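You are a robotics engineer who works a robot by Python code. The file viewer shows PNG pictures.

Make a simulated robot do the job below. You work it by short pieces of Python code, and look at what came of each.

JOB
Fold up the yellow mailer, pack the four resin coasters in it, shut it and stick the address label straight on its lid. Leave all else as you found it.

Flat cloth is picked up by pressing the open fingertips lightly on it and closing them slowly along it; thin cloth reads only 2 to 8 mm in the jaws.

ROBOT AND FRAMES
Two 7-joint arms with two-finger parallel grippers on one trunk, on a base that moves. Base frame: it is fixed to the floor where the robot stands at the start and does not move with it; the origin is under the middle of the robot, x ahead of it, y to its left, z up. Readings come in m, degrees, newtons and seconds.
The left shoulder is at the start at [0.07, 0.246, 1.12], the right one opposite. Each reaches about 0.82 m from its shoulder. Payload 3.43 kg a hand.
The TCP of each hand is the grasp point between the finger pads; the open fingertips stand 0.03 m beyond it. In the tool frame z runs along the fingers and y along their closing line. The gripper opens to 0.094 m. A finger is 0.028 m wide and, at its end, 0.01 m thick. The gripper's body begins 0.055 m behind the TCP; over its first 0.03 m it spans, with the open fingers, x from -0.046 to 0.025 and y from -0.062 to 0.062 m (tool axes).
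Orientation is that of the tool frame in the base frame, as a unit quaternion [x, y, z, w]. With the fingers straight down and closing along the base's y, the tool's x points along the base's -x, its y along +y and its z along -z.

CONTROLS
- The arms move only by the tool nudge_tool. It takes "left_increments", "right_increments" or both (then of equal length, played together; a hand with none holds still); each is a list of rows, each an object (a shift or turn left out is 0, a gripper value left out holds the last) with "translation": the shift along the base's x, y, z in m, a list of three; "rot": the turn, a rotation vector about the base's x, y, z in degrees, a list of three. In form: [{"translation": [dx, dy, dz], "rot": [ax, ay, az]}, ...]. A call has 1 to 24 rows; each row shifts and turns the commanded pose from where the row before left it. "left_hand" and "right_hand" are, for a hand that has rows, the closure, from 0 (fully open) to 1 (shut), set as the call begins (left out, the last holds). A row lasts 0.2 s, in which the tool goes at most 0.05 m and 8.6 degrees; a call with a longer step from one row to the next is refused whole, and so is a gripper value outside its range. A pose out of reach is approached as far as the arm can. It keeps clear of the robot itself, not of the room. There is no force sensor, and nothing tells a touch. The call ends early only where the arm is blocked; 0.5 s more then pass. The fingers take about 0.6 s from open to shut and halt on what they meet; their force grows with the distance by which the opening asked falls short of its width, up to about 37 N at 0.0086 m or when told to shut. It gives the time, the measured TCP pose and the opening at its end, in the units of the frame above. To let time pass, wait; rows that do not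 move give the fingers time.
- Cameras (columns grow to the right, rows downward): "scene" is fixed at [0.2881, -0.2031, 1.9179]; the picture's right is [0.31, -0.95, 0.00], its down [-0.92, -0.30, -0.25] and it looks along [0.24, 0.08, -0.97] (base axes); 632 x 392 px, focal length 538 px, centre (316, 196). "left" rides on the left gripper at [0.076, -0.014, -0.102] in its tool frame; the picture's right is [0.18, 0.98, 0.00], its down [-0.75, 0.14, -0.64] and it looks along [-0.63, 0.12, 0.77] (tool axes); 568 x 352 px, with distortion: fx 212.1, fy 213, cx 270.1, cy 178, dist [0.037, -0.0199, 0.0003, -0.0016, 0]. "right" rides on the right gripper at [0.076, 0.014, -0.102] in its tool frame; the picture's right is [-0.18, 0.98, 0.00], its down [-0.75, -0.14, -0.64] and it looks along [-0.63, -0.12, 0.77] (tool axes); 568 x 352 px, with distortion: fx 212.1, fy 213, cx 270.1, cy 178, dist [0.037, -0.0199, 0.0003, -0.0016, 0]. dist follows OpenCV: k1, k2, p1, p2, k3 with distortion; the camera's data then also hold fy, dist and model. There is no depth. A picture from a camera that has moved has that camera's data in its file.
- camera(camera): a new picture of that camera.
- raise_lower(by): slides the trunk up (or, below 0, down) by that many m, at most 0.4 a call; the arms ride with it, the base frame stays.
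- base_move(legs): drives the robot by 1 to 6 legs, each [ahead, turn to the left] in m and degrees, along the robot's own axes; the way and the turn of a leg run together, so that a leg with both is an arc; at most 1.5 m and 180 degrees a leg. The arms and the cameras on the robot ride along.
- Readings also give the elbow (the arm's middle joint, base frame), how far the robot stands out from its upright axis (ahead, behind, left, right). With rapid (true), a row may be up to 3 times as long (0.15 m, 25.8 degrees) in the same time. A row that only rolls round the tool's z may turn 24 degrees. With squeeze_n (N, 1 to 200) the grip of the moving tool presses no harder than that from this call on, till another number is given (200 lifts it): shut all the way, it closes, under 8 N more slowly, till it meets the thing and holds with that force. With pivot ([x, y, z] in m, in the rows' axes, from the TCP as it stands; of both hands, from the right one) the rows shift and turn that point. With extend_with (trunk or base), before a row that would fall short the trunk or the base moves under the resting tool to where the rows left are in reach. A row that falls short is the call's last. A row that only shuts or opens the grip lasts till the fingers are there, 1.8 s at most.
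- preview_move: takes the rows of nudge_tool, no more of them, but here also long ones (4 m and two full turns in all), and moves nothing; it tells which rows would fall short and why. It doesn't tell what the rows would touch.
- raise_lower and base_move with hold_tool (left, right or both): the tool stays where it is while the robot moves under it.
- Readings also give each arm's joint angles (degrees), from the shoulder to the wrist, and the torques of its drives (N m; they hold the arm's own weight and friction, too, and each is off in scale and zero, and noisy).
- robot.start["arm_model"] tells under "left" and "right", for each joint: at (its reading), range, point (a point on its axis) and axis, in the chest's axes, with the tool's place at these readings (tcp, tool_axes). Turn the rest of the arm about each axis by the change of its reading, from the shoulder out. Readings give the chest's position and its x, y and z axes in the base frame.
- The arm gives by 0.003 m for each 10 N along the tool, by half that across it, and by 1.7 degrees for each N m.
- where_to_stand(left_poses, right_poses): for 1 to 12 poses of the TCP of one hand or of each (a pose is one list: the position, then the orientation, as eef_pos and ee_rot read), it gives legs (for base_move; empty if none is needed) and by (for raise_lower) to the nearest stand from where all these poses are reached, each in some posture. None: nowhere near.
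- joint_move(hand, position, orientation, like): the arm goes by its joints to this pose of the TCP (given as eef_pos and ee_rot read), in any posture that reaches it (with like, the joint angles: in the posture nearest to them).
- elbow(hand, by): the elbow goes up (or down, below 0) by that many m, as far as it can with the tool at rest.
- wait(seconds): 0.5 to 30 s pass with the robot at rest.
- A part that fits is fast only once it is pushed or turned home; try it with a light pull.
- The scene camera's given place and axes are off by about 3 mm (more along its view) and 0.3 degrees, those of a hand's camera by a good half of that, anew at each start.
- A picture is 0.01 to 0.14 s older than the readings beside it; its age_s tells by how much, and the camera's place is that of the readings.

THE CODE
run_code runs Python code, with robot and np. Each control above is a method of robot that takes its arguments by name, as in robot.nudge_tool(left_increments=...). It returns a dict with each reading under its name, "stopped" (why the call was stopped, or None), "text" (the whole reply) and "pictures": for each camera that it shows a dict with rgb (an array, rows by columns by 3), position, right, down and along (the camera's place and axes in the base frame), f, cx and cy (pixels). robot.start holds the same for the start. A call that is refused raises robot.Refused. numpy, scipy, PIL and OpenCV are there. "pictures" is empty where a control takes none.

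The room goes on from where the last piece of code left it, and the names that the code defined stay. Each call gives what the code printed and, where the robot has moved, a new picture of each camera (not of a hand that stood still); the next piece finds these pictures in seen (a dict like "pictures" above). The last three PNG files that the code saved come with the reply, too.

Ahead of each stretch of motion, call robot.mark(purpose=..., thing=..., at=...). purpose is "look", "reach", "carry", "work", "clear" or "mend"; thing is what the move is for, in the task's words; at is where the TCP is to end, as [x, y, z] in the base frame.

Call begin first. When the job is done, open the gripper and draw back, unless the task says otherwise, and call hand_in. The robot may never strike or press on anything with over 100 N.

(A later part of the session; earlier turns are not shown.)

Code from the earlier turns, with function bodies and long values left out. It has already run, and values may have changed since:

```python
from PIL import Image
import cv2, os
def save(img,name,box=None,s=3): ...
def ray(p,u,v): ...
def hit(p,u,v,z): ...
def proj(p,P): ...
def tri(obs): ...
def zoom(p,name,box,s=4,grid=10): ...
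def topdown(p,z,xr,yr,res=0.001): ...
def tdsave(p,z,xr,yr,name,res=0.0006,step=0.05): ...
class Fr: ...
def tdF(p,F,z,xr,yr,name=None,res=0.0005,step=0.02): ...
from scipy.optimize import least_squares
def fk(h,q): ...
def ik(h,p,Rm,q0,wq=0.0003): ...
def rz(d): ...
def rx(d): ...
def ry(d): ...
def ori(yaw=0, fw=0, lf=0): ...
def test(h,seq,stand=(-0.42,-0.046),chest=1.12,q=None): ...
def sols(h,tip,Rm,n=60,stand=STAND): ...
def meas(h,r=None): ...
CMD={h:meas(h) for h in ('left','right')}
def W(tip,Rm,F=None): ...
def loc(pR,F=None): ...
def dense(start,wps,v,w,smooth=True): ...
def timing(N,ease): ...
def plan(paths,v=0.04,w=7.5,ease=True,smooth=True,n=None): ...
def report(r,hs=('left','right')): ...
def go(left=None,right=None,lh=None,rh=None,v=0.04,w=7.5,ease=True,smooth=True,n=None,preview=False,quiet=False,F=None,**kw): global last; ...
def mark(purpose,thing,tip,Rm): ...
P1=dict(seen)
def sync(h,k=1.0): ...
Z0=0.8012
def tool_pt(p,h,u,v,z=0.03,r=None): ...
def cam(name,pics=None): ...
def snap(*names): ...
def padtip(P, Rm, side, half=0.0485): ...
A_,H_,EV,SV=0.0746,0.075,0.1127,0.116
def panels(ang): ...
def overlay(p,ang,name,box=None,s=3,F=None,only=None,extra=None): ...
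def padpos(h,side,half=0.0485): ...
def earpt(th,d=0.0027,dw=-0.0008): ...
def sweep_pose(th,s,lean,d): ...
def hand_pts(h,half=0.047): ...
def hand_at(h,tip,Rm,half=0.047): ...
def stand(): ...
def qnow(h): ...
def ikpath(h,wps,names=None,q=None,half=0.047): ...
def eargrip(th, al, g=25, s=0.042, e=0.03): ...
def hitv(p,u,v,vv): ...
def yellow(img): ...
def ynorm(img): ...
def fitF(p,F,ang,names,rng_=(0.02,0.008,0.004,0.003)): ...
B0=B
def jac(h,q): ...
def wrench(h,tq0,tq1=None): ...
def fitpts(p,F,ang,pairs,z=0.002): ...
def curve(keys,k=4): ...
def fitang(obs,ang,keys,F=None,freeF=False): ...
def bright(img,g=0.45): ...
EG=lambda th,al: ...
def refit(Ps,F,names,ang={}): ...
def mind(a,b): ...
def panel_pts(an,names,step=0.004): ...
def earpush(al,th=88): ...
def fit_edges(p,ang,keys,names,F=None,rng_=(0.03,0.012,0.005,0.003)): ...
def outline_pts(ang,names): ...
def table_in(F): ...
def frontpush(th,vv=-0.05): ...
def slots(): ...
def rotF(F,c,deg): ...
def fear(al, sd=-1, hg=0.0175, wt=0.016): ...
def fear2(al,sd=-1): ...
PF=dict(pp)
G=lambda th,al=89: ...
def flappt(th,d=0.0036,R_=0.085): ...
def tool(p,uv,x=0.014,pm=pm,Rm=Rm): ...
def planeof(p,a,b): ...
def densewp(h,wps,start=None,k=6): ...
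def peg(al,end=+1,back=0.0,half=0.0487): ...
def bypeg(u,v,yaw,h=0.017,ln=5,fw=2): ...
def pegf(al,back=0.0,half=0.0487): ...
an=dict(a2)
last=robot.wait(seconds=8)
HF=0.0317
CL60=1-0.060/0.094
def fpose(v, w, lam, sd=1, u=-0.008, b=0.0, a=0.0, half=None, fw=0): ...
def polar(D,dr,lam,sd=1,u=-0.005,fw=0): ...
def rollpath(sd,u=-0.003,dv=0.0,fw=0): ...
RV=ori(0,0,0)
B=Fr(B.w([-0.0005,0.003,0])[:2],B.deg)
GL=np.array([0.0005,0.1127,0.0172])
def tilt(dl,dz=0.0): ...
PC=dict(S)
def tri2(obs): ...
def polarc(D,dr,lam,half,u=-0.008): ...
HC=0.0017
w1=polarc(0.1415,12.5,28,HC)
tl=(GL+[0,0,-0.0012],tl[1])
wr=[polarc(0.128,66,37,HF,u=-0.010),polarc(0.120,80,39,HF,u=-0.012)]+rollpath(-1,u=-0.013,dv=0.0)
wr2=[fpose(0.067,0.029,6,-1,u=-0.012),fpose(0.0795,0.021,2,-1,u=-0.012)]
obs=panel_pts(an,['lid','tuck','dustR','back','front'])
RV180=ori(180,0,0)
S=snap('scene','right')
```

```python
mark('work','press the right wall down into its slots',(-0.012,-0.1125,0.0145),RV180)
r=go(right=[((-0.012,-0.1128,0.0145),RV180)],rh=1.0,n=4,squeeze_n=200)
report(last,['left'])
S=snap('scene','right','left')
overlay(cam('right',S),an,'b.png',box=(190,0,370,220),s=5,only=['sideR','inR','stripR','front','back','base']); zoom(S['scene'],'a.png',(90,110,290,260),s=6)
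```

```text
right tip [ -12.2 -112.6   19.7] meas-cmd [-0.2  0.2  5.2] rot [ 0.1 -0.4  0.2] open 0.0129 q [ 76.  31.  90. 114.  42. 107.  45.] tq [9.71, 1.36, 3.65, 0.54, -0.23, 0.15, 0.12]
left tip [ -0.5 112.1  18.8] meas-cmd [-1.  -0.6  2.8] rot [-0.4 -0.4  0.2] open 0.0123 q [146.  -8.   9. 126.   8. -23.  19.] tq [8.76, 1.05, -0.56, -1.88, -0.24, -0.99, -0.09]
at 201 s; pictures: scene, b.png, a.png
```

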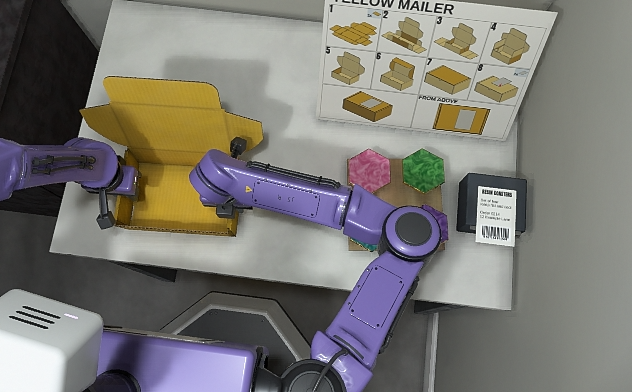

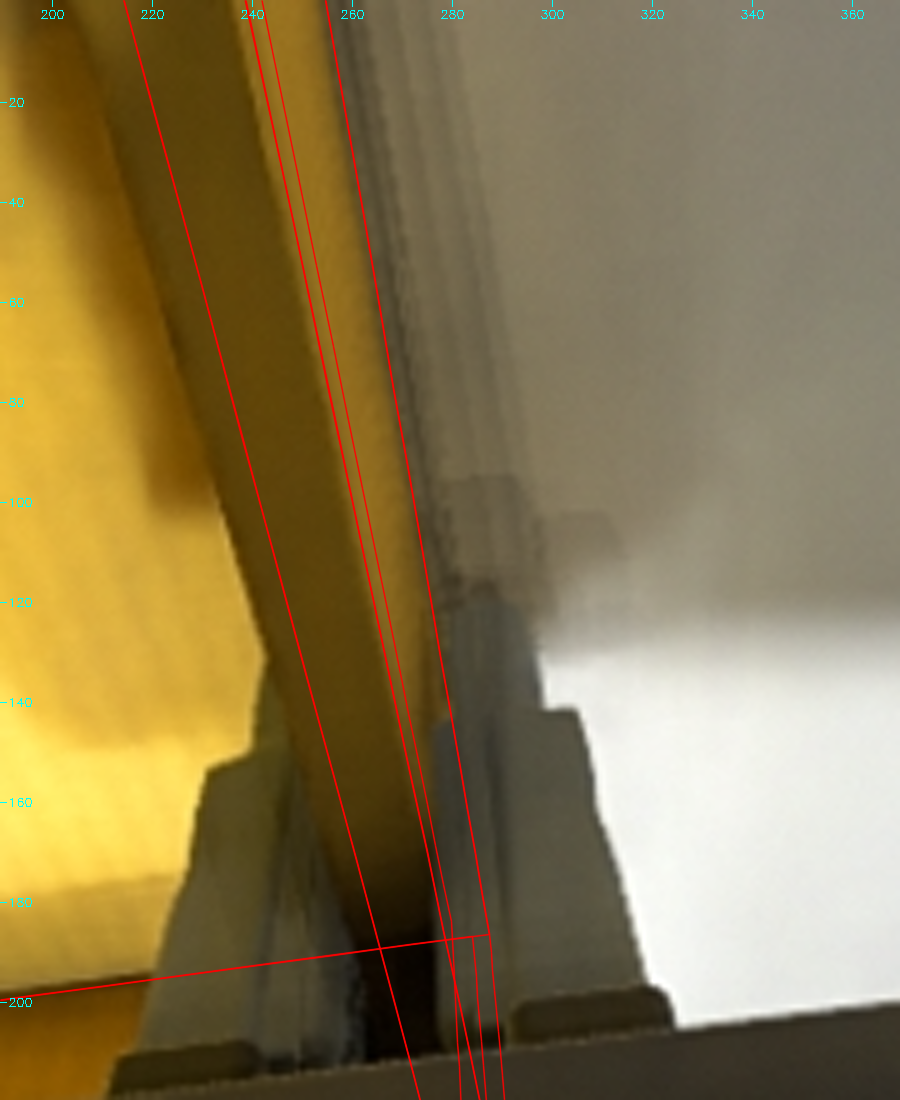

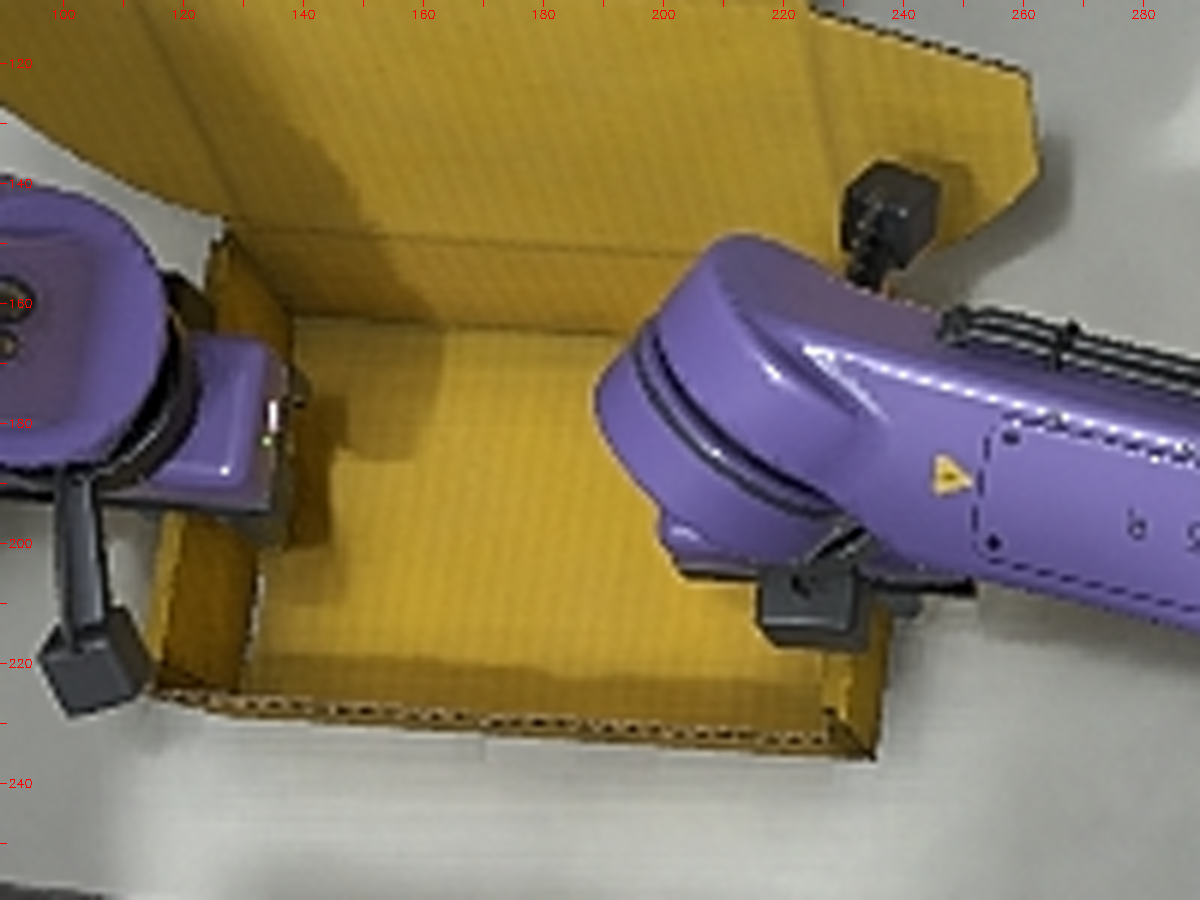

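```python
zoom(P1['scene'],'a.png',(335,135,535,265),s=6)
zoom(P1['right'],'b.png',(0,0,568,352),s=2,grid=20)
zoom(PF['right'],'c.png',(0,0,568,352),s=2,grid=20)
print(B0.l(P1['right']['position']),B0.l(PF['right']['position']),B0.l(PC['right']['position']))
```

```text
[-0.3089 -0.5108  1.1993] [ 0.0568 -0.2212  0.968 ] [ 0.0516 -0.3309  0.9382]
at 201 s; pictures: a.png, b.png, c.png
```

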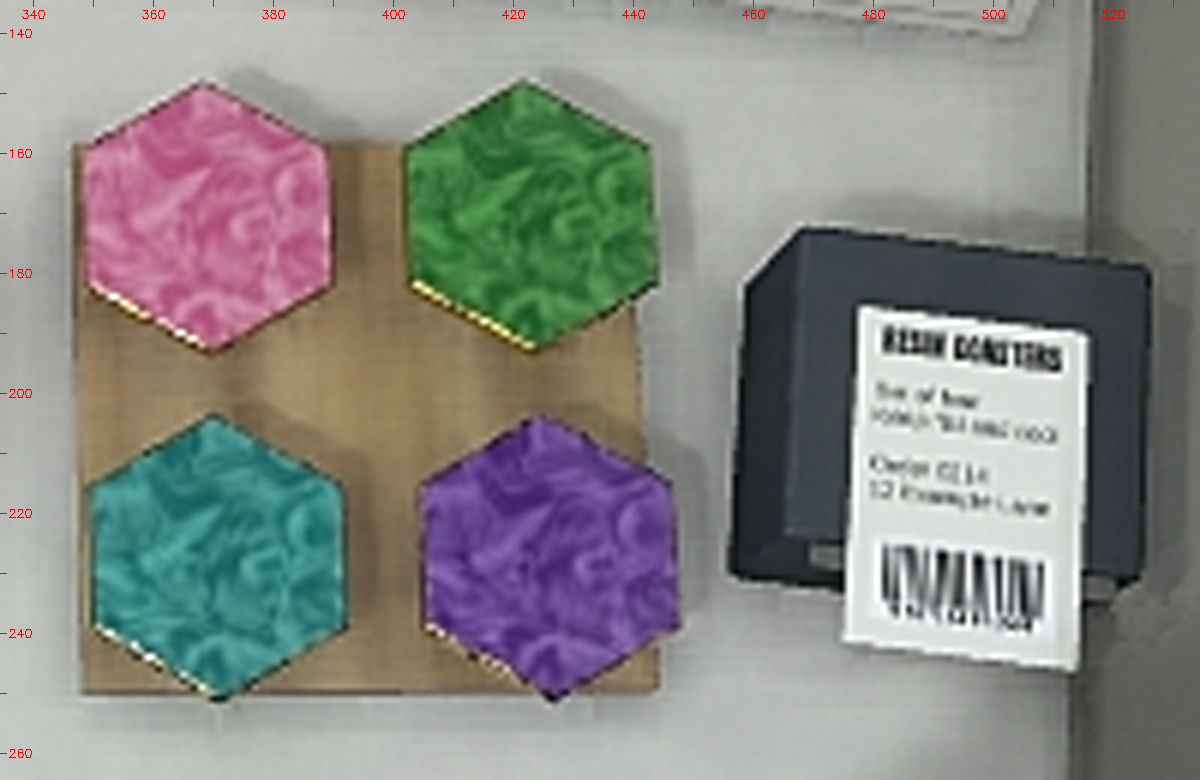

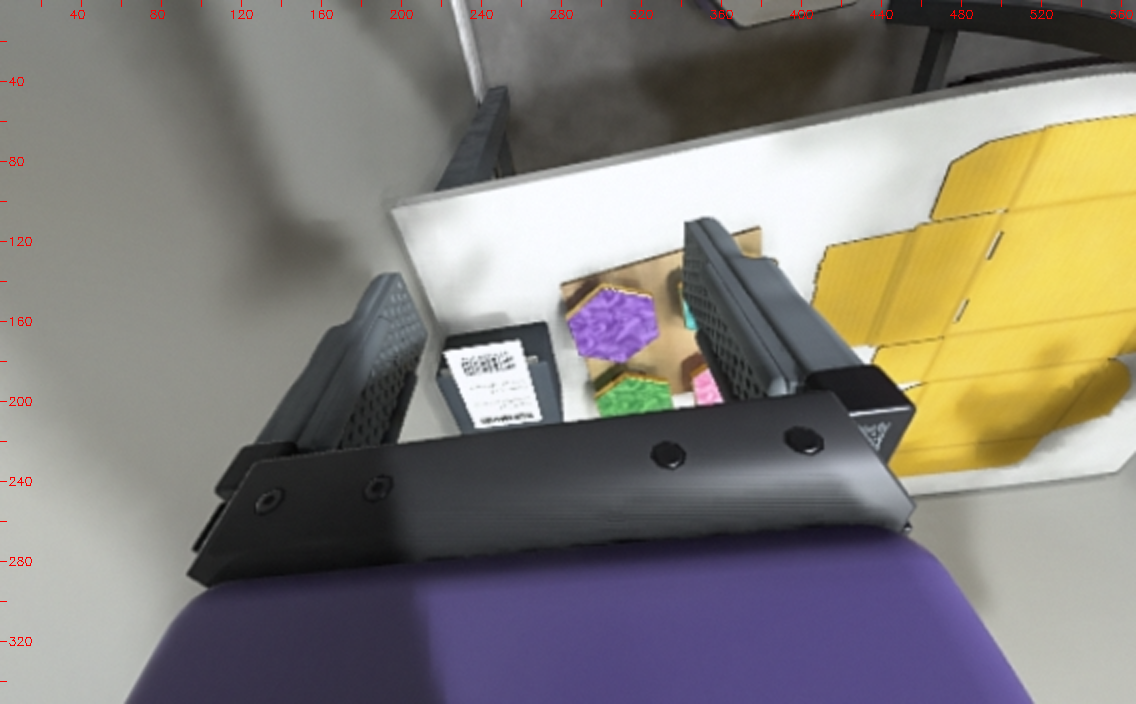

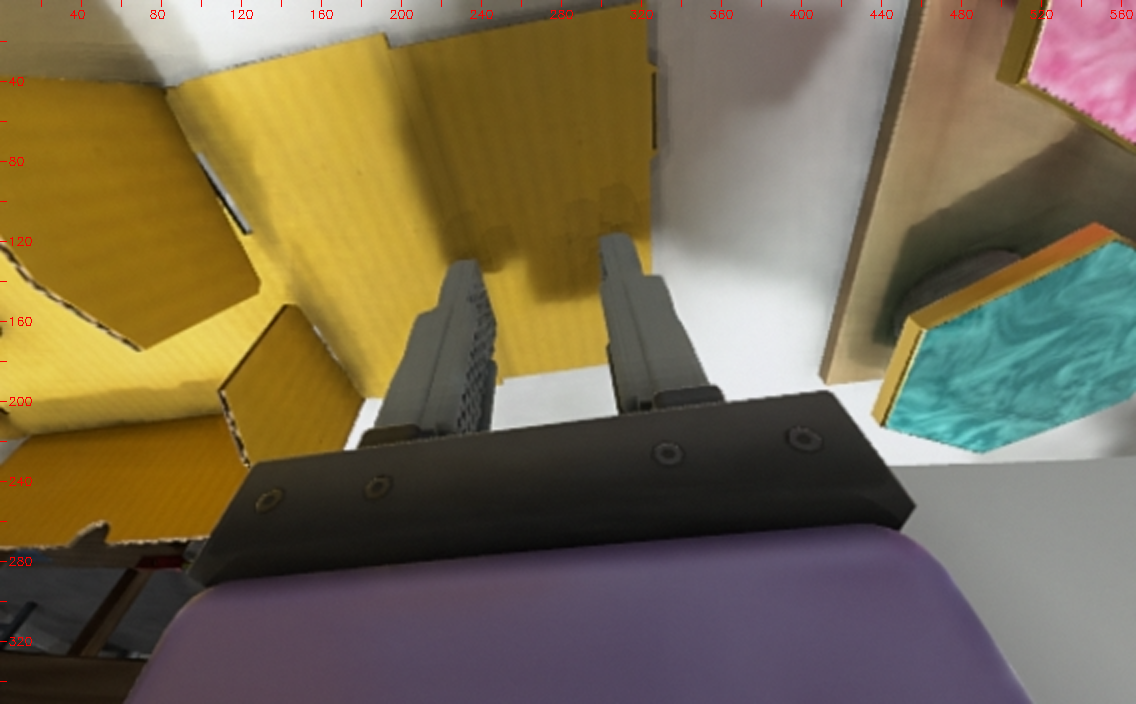

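```python
sc=cam('scene',P1); pc_=cam('right',PC); pf_=cam('right',PF)
SC={'pink':[(368.3,147.8),(348.5,158.8),(349.2,182.7),(369.3,193.3),(390,182.2),(389.2,158.8)],
'green':[(421.7,147.7),(402,158.8),(403,182.7),(423.8,193.3),(444.5,182.2),(442.8,158.8)],
'teal':[(369.8,203.5),(349.5,215.2),(350.2,239.7),(371.2,251.3),(392.5,239.2),(391.7,215)],
'purple':[(424.7,203.5),(404.3,215.2),(405.3,239.5),(426.7,251.3),(448,239.2),(446.3,215)]}
HO=[(pc_,'teal',0,1,(507,171)),(pc_,'teal',0,0,(507,156)),(pc_,'teal',1,0,(374.5,187.5)),(pc_,'pink',2,1,(386,44)),(pc_,'pink',3,1,(537,110.5)),
(pf_,'teal',1,1,(459,164)),(pf_,'teal',1,0,(453,157)),(pf_,'teal',2,1,(442.5,212)),(pf_,'teal',3,1,(489,225.5)),(pf_,'teal',0,1,(556,119)),(pf_,'teal',0,0,(546,110.5)),(pf_,'pink',2,1,(511,40)),(pf_,'pink',2,0,(497,38.5))]
nm=list(SC)
def hexv(x,n,k,top):
    i=nm.index(n); a=np.radians(x[8+i]+60*k)
    return B.w([x[2*i]+x[12]*np.cos(a),x[2*i+1]+x[12]*np.sin(a),x[13]-(0 if top else x[14])])+[0,0,Z0]
def f(x):
    r_=[(proj(sc,hexv(x,n,k,1)+B.R@[x[15],x[16],0])[0]-SC[n][k])*2 for n in nm for k in range(6)]
    r_+=[(proj(p,hexv(x,n,k,t))[0]-uv)*0.7 for p,n,k,t,uv in HO]
    return np.r_[np.concatenate(r_),x[15:17]/0.0015]
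x0=[0.09,-0.37,0.1,-0.49,-0.03,-0.38,-0.02,-0.5,4,4,4,4,0.049,0.045,0.01,0,0]
s=least_squares(f,x0,x_scale=[0.001]*8+[1]*4+[0.001]*5); XH=s.x
for i,n in enumerate(nm): print(n,XH[2*i:2*i+2].round(4),XH[8+i].round(1))
print('R',XH[12],'flats',XH[12]*3**.5,'top',XH[13],'thick',XH[14],'scene off',XH[15:],'res hand',(s.fun[48:-2]/0.7).round(1))
```

```text
pink [ 0.0786 -0.3867] 4.4
green [ 0.0865 -0.4981] 4.3
teal [-0.0415 -0.3958] 4.5
purple [-0.0331 -0.5068] 4.2
R 0.049330367514088966 flats 0.0854427028904473 top 0.048368916834071185 thick 0.007604999956715153 scene off [-0.0013  0.0016] res hand [ 1.7 -1.8 -2.8  0.9  2.2  1.  -1.2  1.2  0.6  1.5  1.6 -0.4  0.5 -0.  -2.1  0.7  0.3  0.3  0.3 -2.1 -1.1  0.5 -1.2 -0.5  0.7 -1.9]
at 201 s; pictures: none, as the robot has not moved
```

```python
BC=B
CO={n:(BC.w([XH[2*i],XH[2*i+1],0]),BC.deg+4.35) for i,n in enumerate(nm)}
def cpose(n,w):
    c,dg=CO[n]; q=B.l(c); return np.array([q[0],q[1],w]),ori(180+dg-B.deg)
hv=cpose('teal',0.066)
wr=[((-0.012,-0.113,0.04),RV180),((-0.014,-0.122,0.092),RV180),((-0.024,-0.21,0.112),ori(181.5)),((-0.038,-0.36,0.098),ori(184)),hv]
ikpath('right',wr[2:]+[cpose(n,0.041) for n in nm])
mark('reach','teal resin coaster',*cpose('teal',0.0413))
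r=go(right=[((-0.012,-0.1128,0.0175),RV180)],rh=0.0,n=2,quiet=True)
r=go(right=wr,v=0.04)
S=snap('scene','right','left')
zoom(S['scene'],'a.png',(90,110,290,260),s=6)
ex={n:np.array([B.l(hexv(XH,n,k,1))-[0,0,Z0] for k in range(6)]) for n in nm}
overlay(cam('right',S),an,'b.png',s=2,only=nm,extra=ex)
```

```text
0 [ 86.  52.  96. 127.  52. 115.  32.] err 0.0 elbow [-0.16 -0.52  0.31] wrist [-0.024 -0.21   0.332] low [-0.037 -0.257  0.112]
1 [ 85.  81.  95. 131.  54. 110.   7.] err 0.0 elbow [-0.29 -0.58  0.31] wrist [-0.038 -0.36   0.318] low [-0.049 -0.408  0.098]
2 [ 82.  86.  92. 129.  53. 104.   3.] err 0.0 elbow [-0.32 -0.59  0.31] wrist [-0.042 -0.396  0.286] low [-0.052 -0.444  0.066]
3 [ 81.  64.  91. 102.  53. 102.  -1.] err 0.0 elbow [-0.21 -0.55  0.3 ] wrist [ 0.079 -0.387  0.261] low [ 0.068 -0.435  0.041]
4 [ 82.  71.  91.  91.  56. 100. -18.] err 0.0 elbow [-0.24 -0.57  0.3 ] wrist [ 0.086 -0.498  0.261] low [ 0.076 -0.546  0.041]
5 [ 80.  86.  90. 129.  53.  99.   5.] err 0.0 elbow [-0.31 -0.59  0.31] wrist [-0.042 -0.396  0.261] low [-0.052 -0.444  0.041]
6 [ 80.  94.  90. 116.  57.  97. -14.] err 0.0 elbow [-0.35 -0.59  0.32] wrist [-0.033 -0.507  0.261] low [-0.043 -0.555  0.041]
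right tip [ -38.8 -394.8   63.6] meas-cmd [ 2.7  1.  -2.4] rot [ 0.1 -0.1  0. ] open 0.0937 q [ 85.  86.  88. 129.  54. 103.   3.] tq [8.18, 0.5, 7.9, 0.14, -0.13, 0.11, 0.07]
at 206 s; pictures: scene, right, a.png, b.png
```

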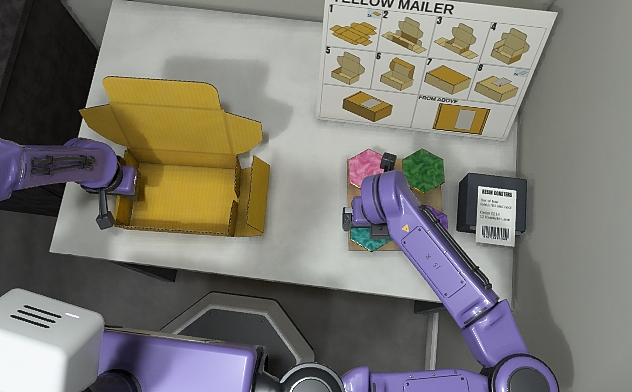

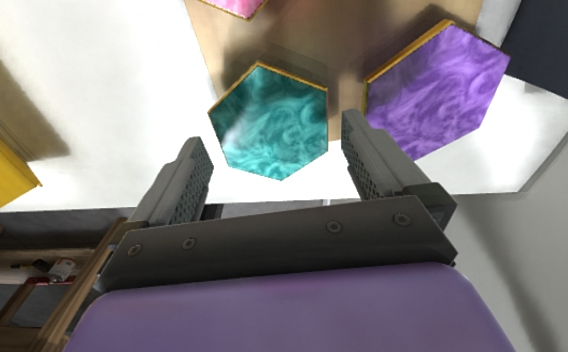

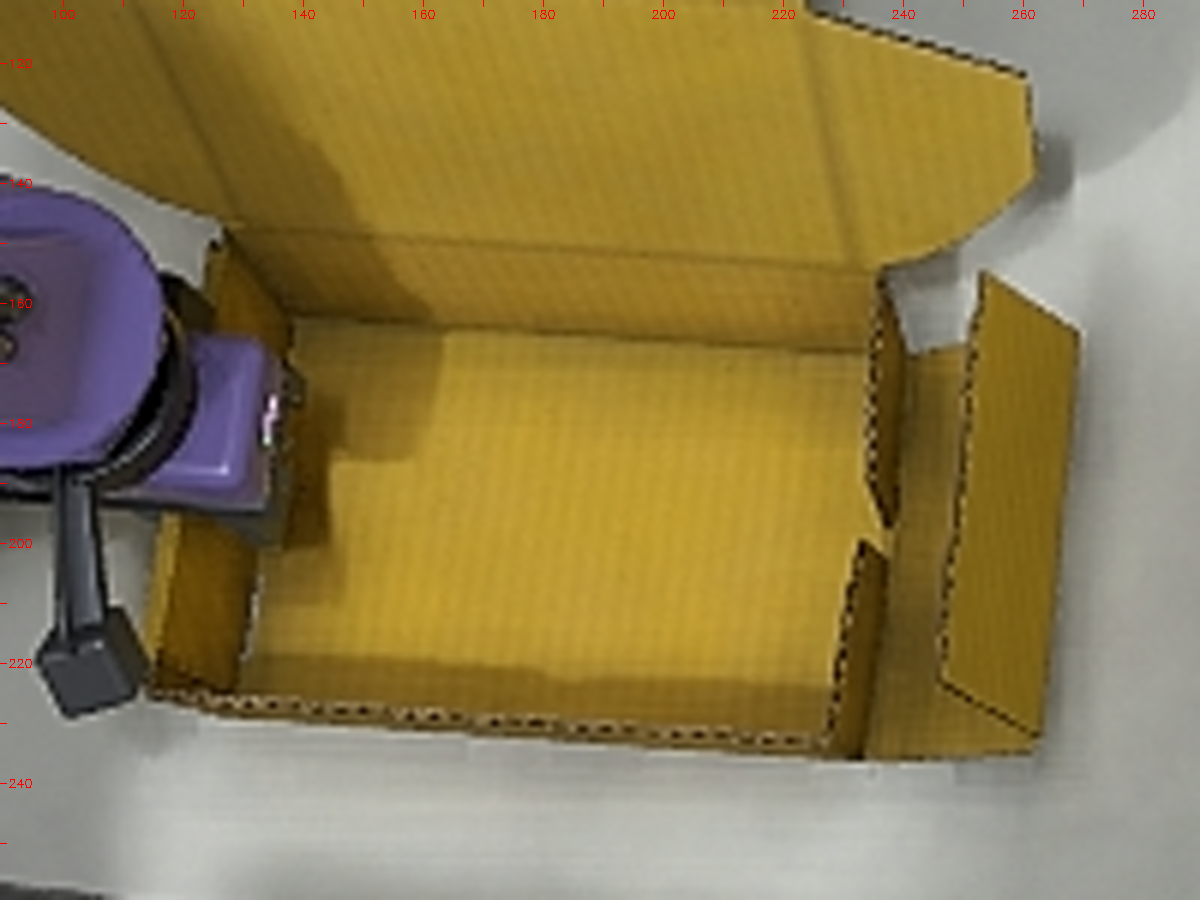

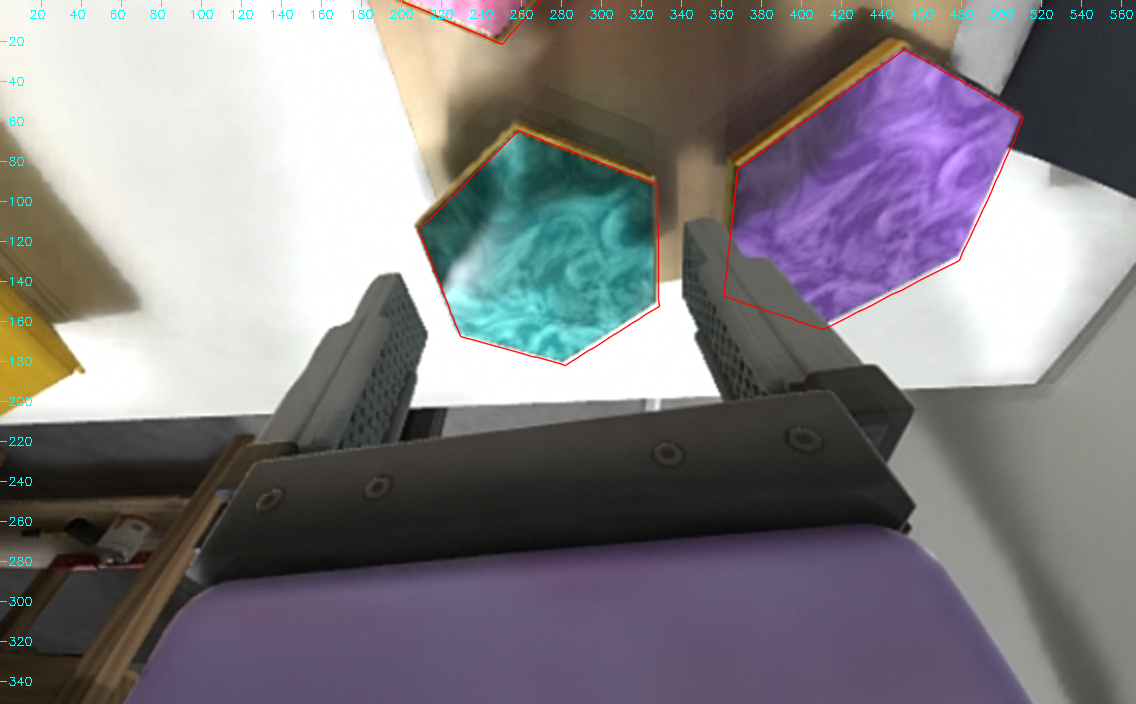

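```python
PT=dict(S)
mark('mend','check the left wall is latched',GL+[0,0,0.0],RV)
r=go(left=[(GL+[0,0,0.0003],RV)],lh=1-0.022/0.094,n=3)
print(r['text'])
S=snap('scene','left')
zoom(S['left'],'b.png',(200,0,380,220),s=5); zoom(S['scene'],'a.png',(90,110,290,260),s=6)
```

```text
left tip [ -2.2 113.7  16.8] meas-cmd [-2.7  1.  -0.7] rot [ 0.1 -0.2  0.1] open 0.02 q [147.  -7.   9. 126.   8. -23.  19.] tq [11.49, 2.22, 0.57, -3.0, -0.12, -0.22, -0.14]
t: 206.6
left_eef_pos: [0.4438, 0.26, 0.848]
left_ee_rot: [-0.12, 0.993, 0.001, 0.002]
left_opening: 0.02
left_joint angles: [146.7, -7.2, 9.1, 126.1, 8.0, -22.9, 18.6]
left_joint torques: [11.49, 2.22, 0.57, -3.0, -0.12, -0.22, -0.14]
left_elbow: [0.2986, 0.2563, 1.341]
right_eef_pos: [0.5291, -0.2424, 0.8949]
right_ee_rot: [0.988, 0.157, 0.001, -0.001]
right_opening: 0.0937
right_joint angles: [85.3, 85.9, 88.4, 128.6, 53.7, 102.9, 3.3]
right_joint torques: [7.93, 1.11, 7.86, 0.39, -0.02, -0.03, 0.05]
right_elbow: [0.3063, -0.4931, 1.1125]
left joints allow a turn about the tool's z of: [260.0, -50.0]
trunk travel left (down, up): [-0.7, 0.14]
robot x, y, heading: [0.0895, 0.0077, 10.7]
stands out: [0.489, 0.272, 0.309, 0.6]
chest position: [0.0921, 0.0076, 1.1184]
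chest axes: [[0.983, 0.1836, 0.0], [-0.1836, 0.983, 0.0], [0.0, 0.0001, 1.0]]
at 207 s; pictures: scene, left, b.png, a.png
```

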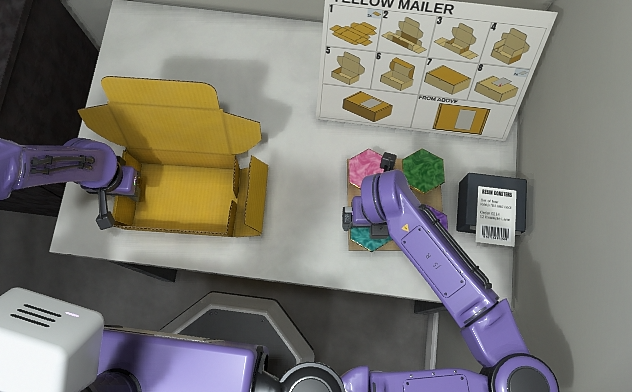

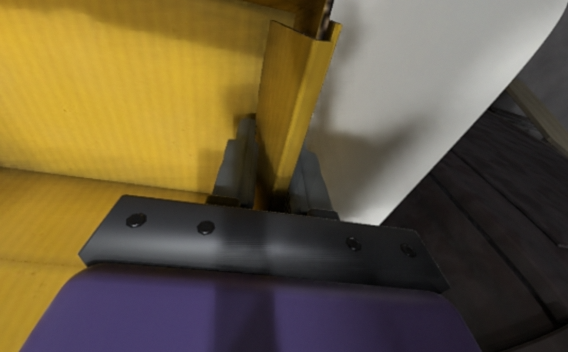

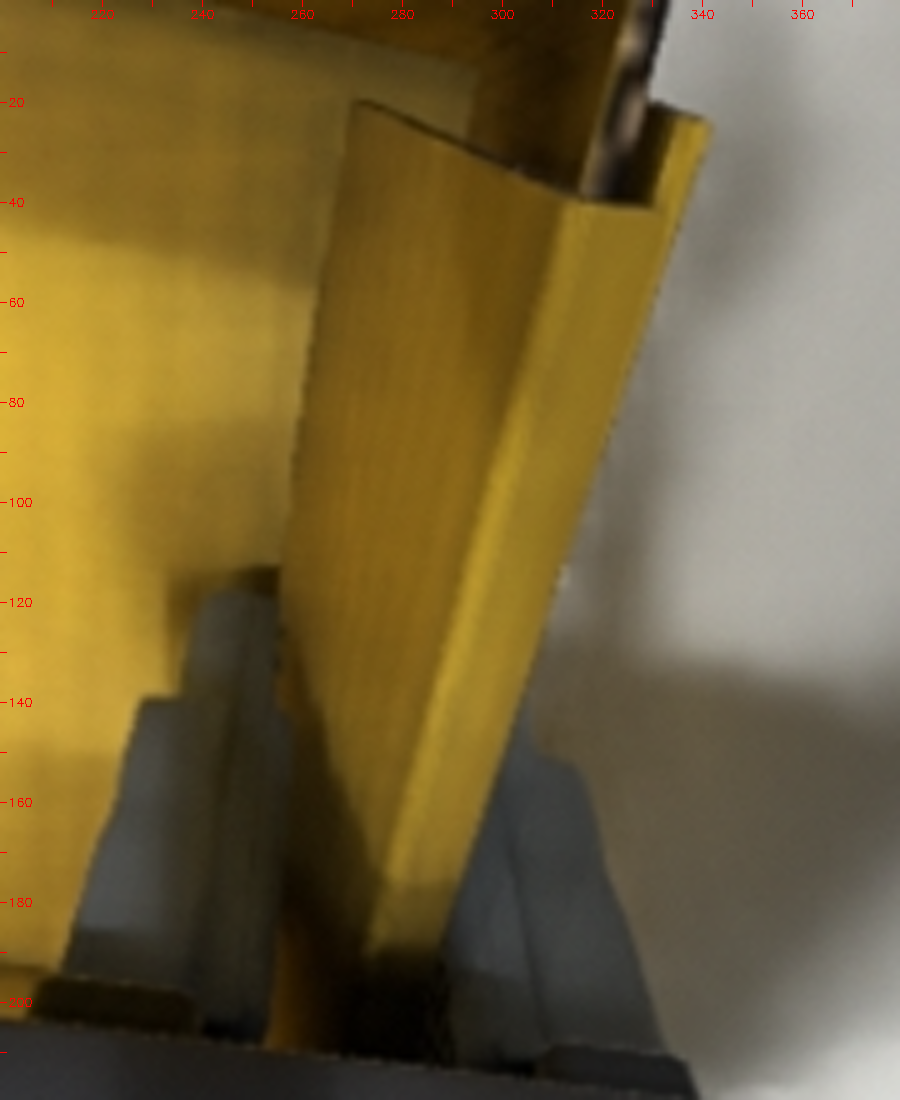

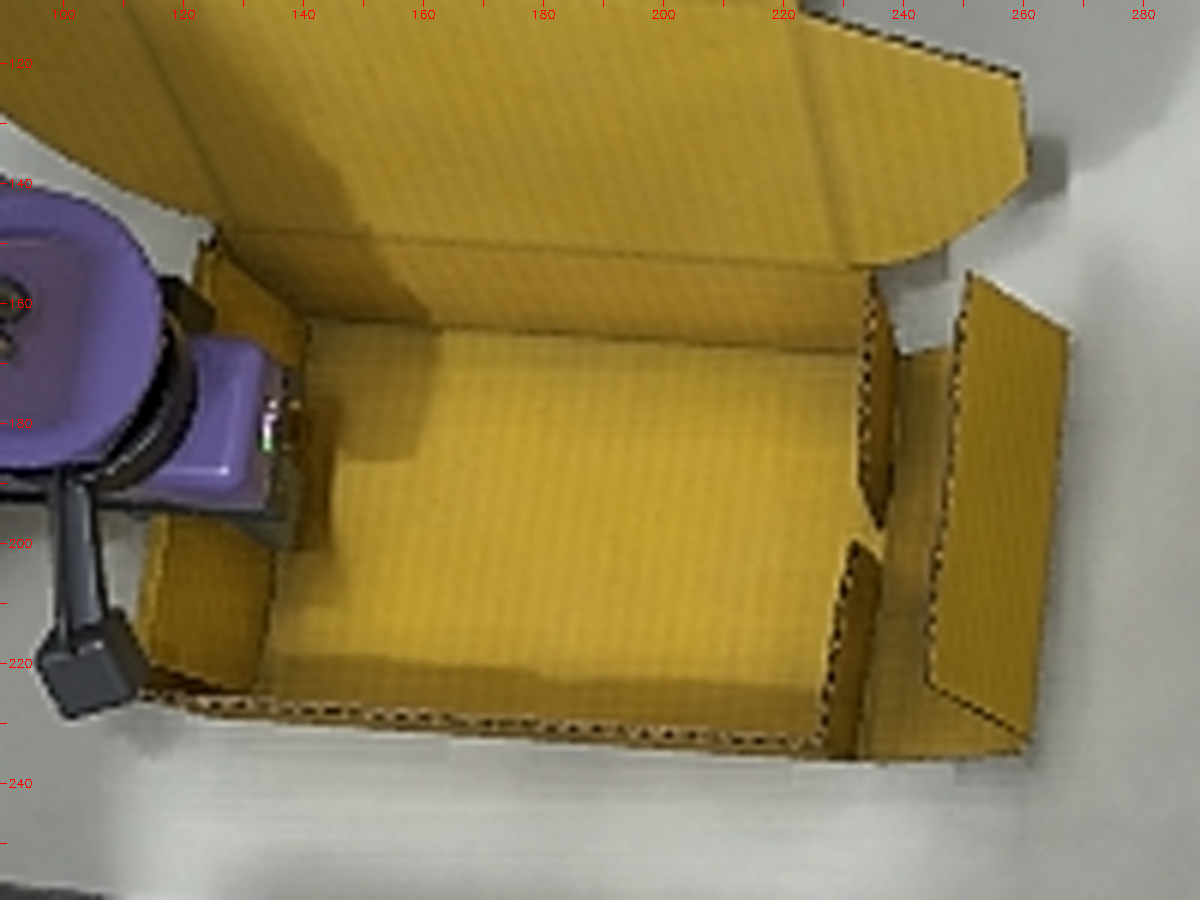

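```python
B=Fr(B.w([0,0.0034,0])[:2],B.deg)
RT=ori(0,0,-13)
tA=np.array([0.0005,0.1200,0.0195])
ikpath('left',[(tA,RT),(tA-[0,0,0.015],RT)],half=0.011)
mark('mend','press the left inner wall out against the ears',tA,RT)
r=go(left=[(tA,RT)],n=5,quiet=True)
r=go(left=[(tA,RT)],lh=1.0,n=4,squeeze_n=22)
S=snap('scene','left')
zoom(S['left'],'b.png',(200,0,380,220),s=5); zoom(S['scene'],'a.png',(90,110,290,260),s=6)
```

```text
0 [148. -22.  10. 123.  10. -30.  29.] err 0.0 elbow [-0.16  0.07  0.53] wrist [0.    0.071 0.234] low [0.014 0.1   0.015]
1 [145. -23.   9. 122.  10. -28.  28.] err 0.0 elbow [-0.15  0.06  0.52] wrist [0.    0.071 0.219] low [ 0.014  0.1   -0.   ]
left tip [ -2.6 118.5  20.8] meas-cmd [-3.1 -1.5  1.3] rot [-1.7 -0.1  0.1] open 0.0207 q [144.  -5.  16. 124. -26. -34.  59.] tq [9.75, 1.43, 1.16, -2.61, -0.33, -0.85, -0.1]
at 210 s; pictures: scene, left, b.png, a.png
```

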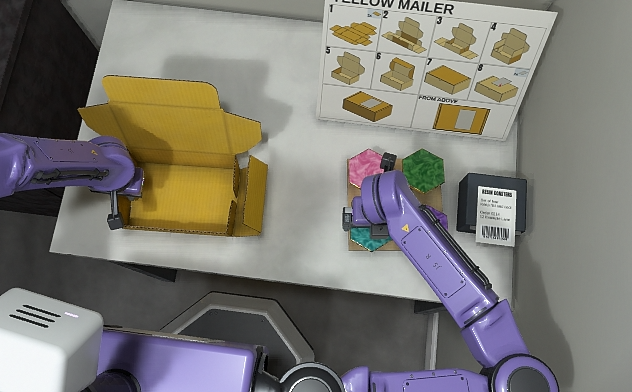

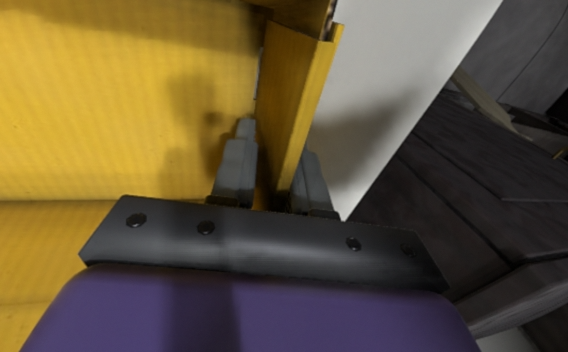

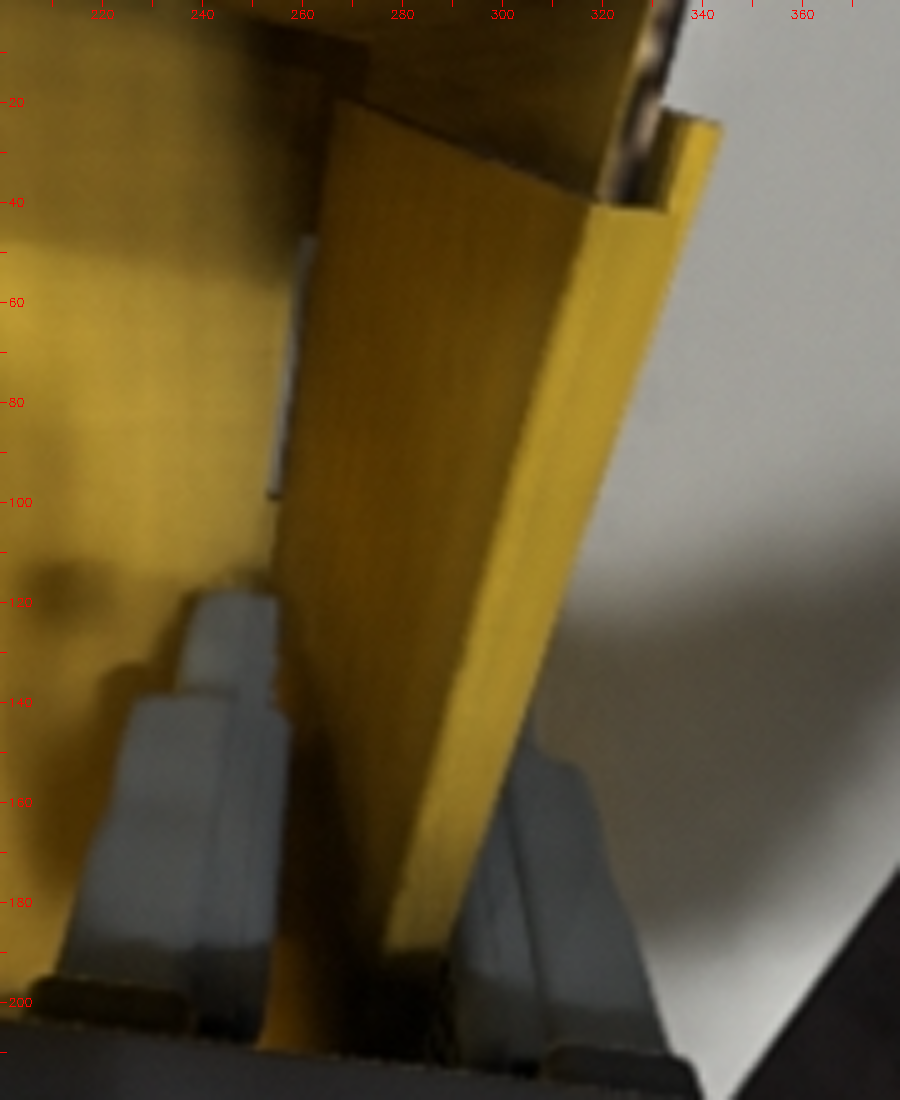

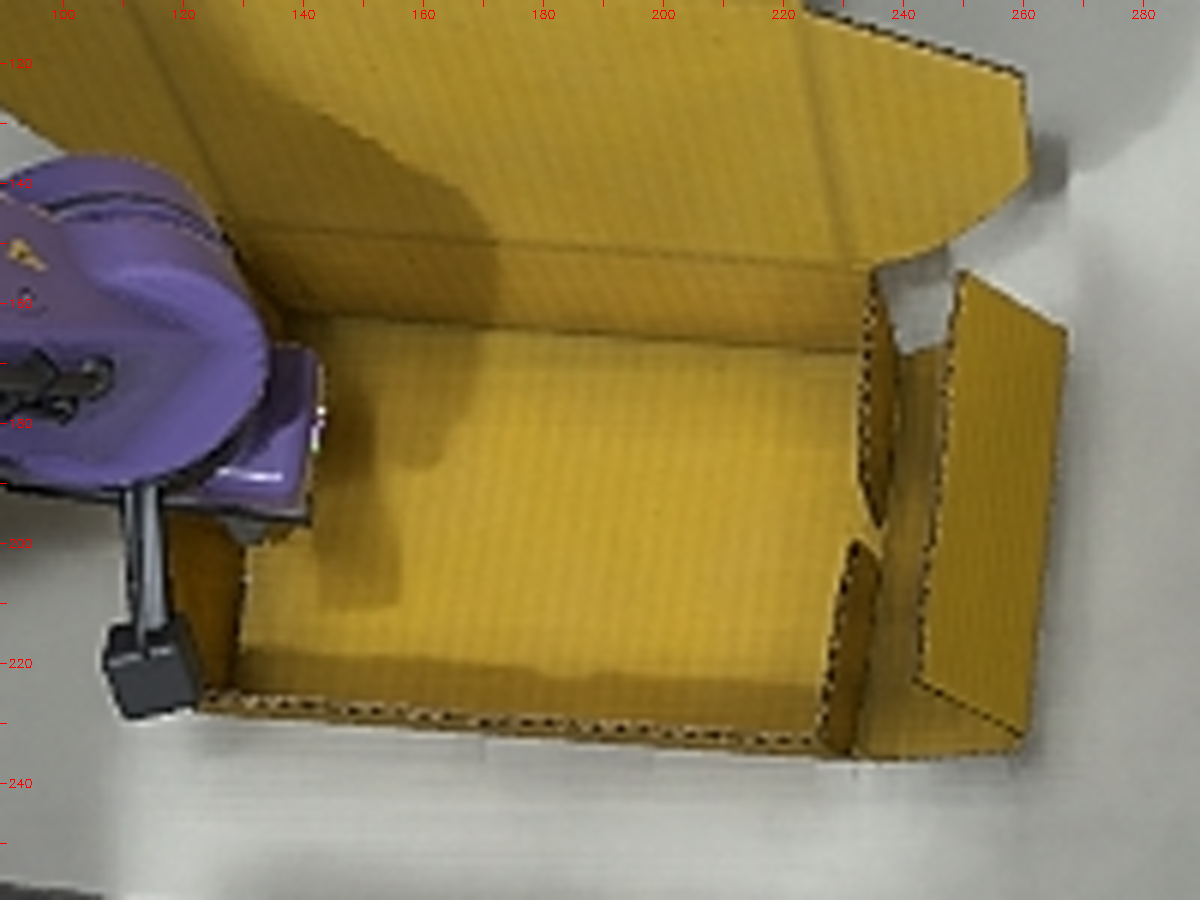

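```python
SA=dict(S)
tB=tA+[0,0.0005,-0.013]
mark('mend','press the left inner wall down into its slots',tB,RT)
r=go(left=[(tB,RT)],n=6)
S=snap('scene','left')
def pair(a,b,box,name,s=8,gam=0.7):
    ims=[]
    for p in (a,b):
        x0,y0,x1,y1=box; im=cv2.resize(p['rgb'][y0:y1,x0:x1],None,fx=s,fy=s,interpolation=cv2.INTER_CUBIC); im=(np.clip(im/255.,0,1)**gam*255).astype(np.uint8).copy()
        for y in range((y0//10+1)*10,y1,10): cv2.putText(im,str(y),(2,int((y-y0+.5)*s)+4),0,0.4,(255,0,0),1)
        for x in range((x0//10+1)*10,x1,10): cv2.putText(im,str(x),(int((x-x0+.5)*s)-12,12),0,0.4,(255,0,0),1)
        ims.append(im)
    Image.fromarray(np.hstack(ims)).save(name)
pair(SA['left'],S['left'],(240,0,350,130),'b.png',s=7)
```

```text
left tip [ -0.6 119.8  15.3] meas-cmd [-1.1 -0.7  8.8] rot [-2.2 -0.3  0. ] open 0.0212 q [144.  -5.  15. 123. -26. -32.  58.] tq [1.37, -1.16, 1.01, 1.06, -0.12, 0.01, -0.05]
at 212 s; pictures: scene, left, b.png
```

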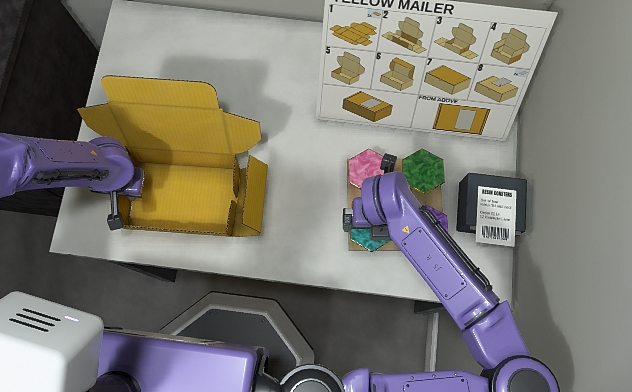

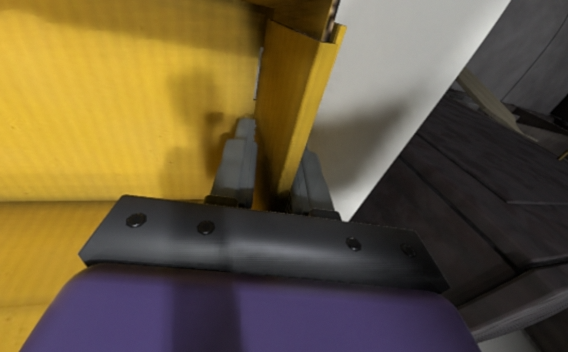

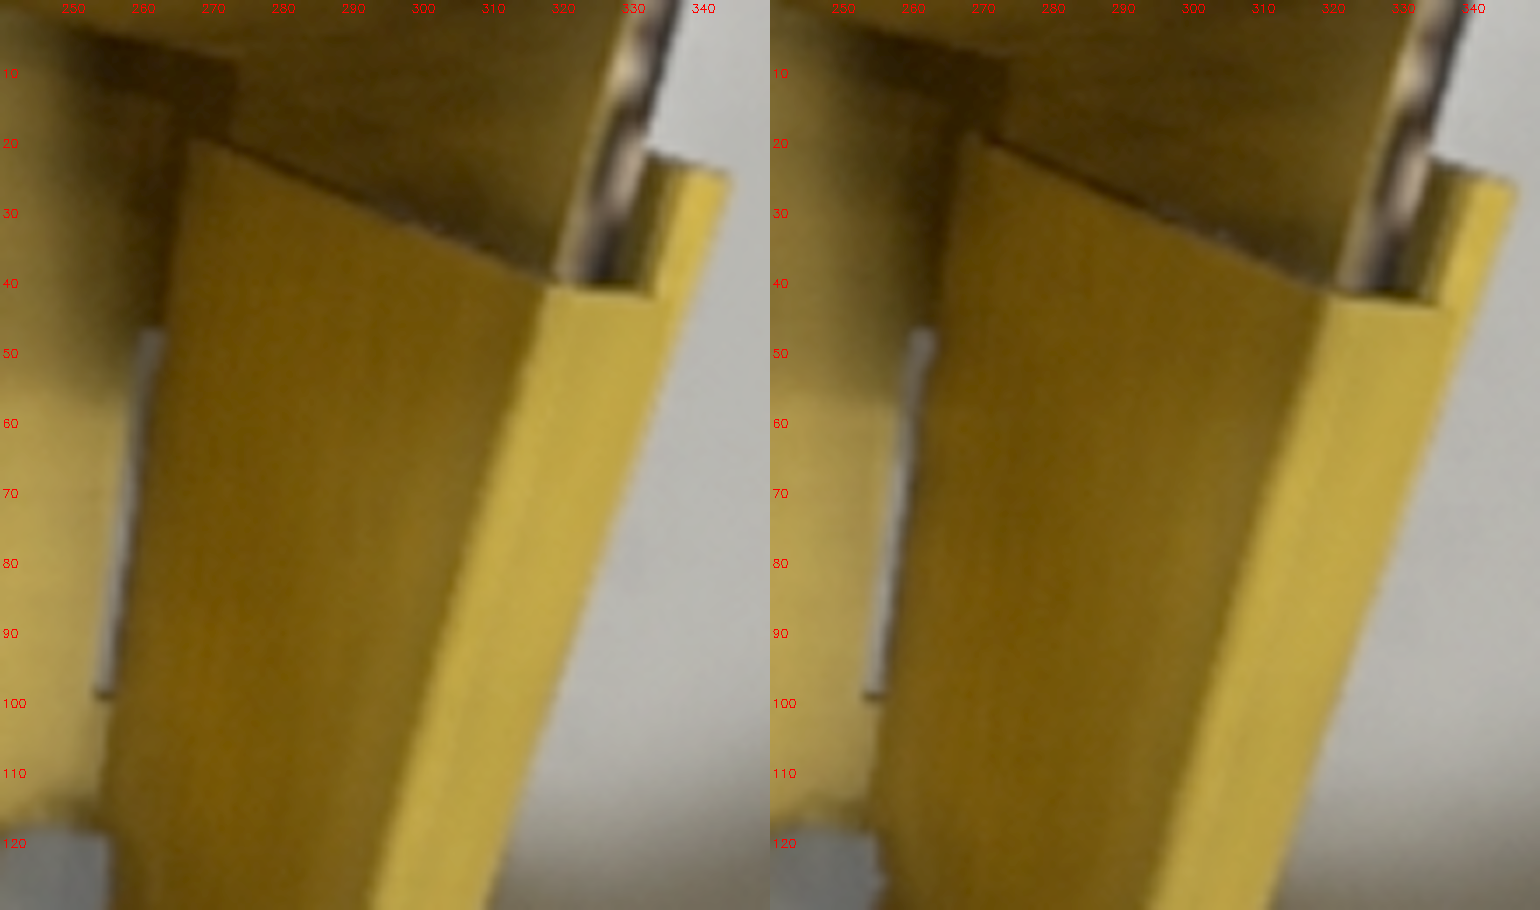

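```python
SB=dict(S)
tC=tB+[0,0.0005,-0.007]
r=go(left=[(tC,RT)],n=4)
S=snap('scene','left')
pair(SB['left'],S['left'],(240,0,350,130),'b.png',s=7)
print(last['chest position'])
```

```text
left tip [  0.2 119.8  11.1] meas-cmd [-0.3 -1.2 11.6] rot [-2.6 -0.7  0.1] open 0.0218 q [143.  -5.  15. 123. -27. -31.  58.] tq [0.49, -1.2, 2.82, 0.23, 0.01, 0.55, 0.0]
[0.088, 0.0085, 1.1196]
at 213 s; pictures: scene, left, b.png
```

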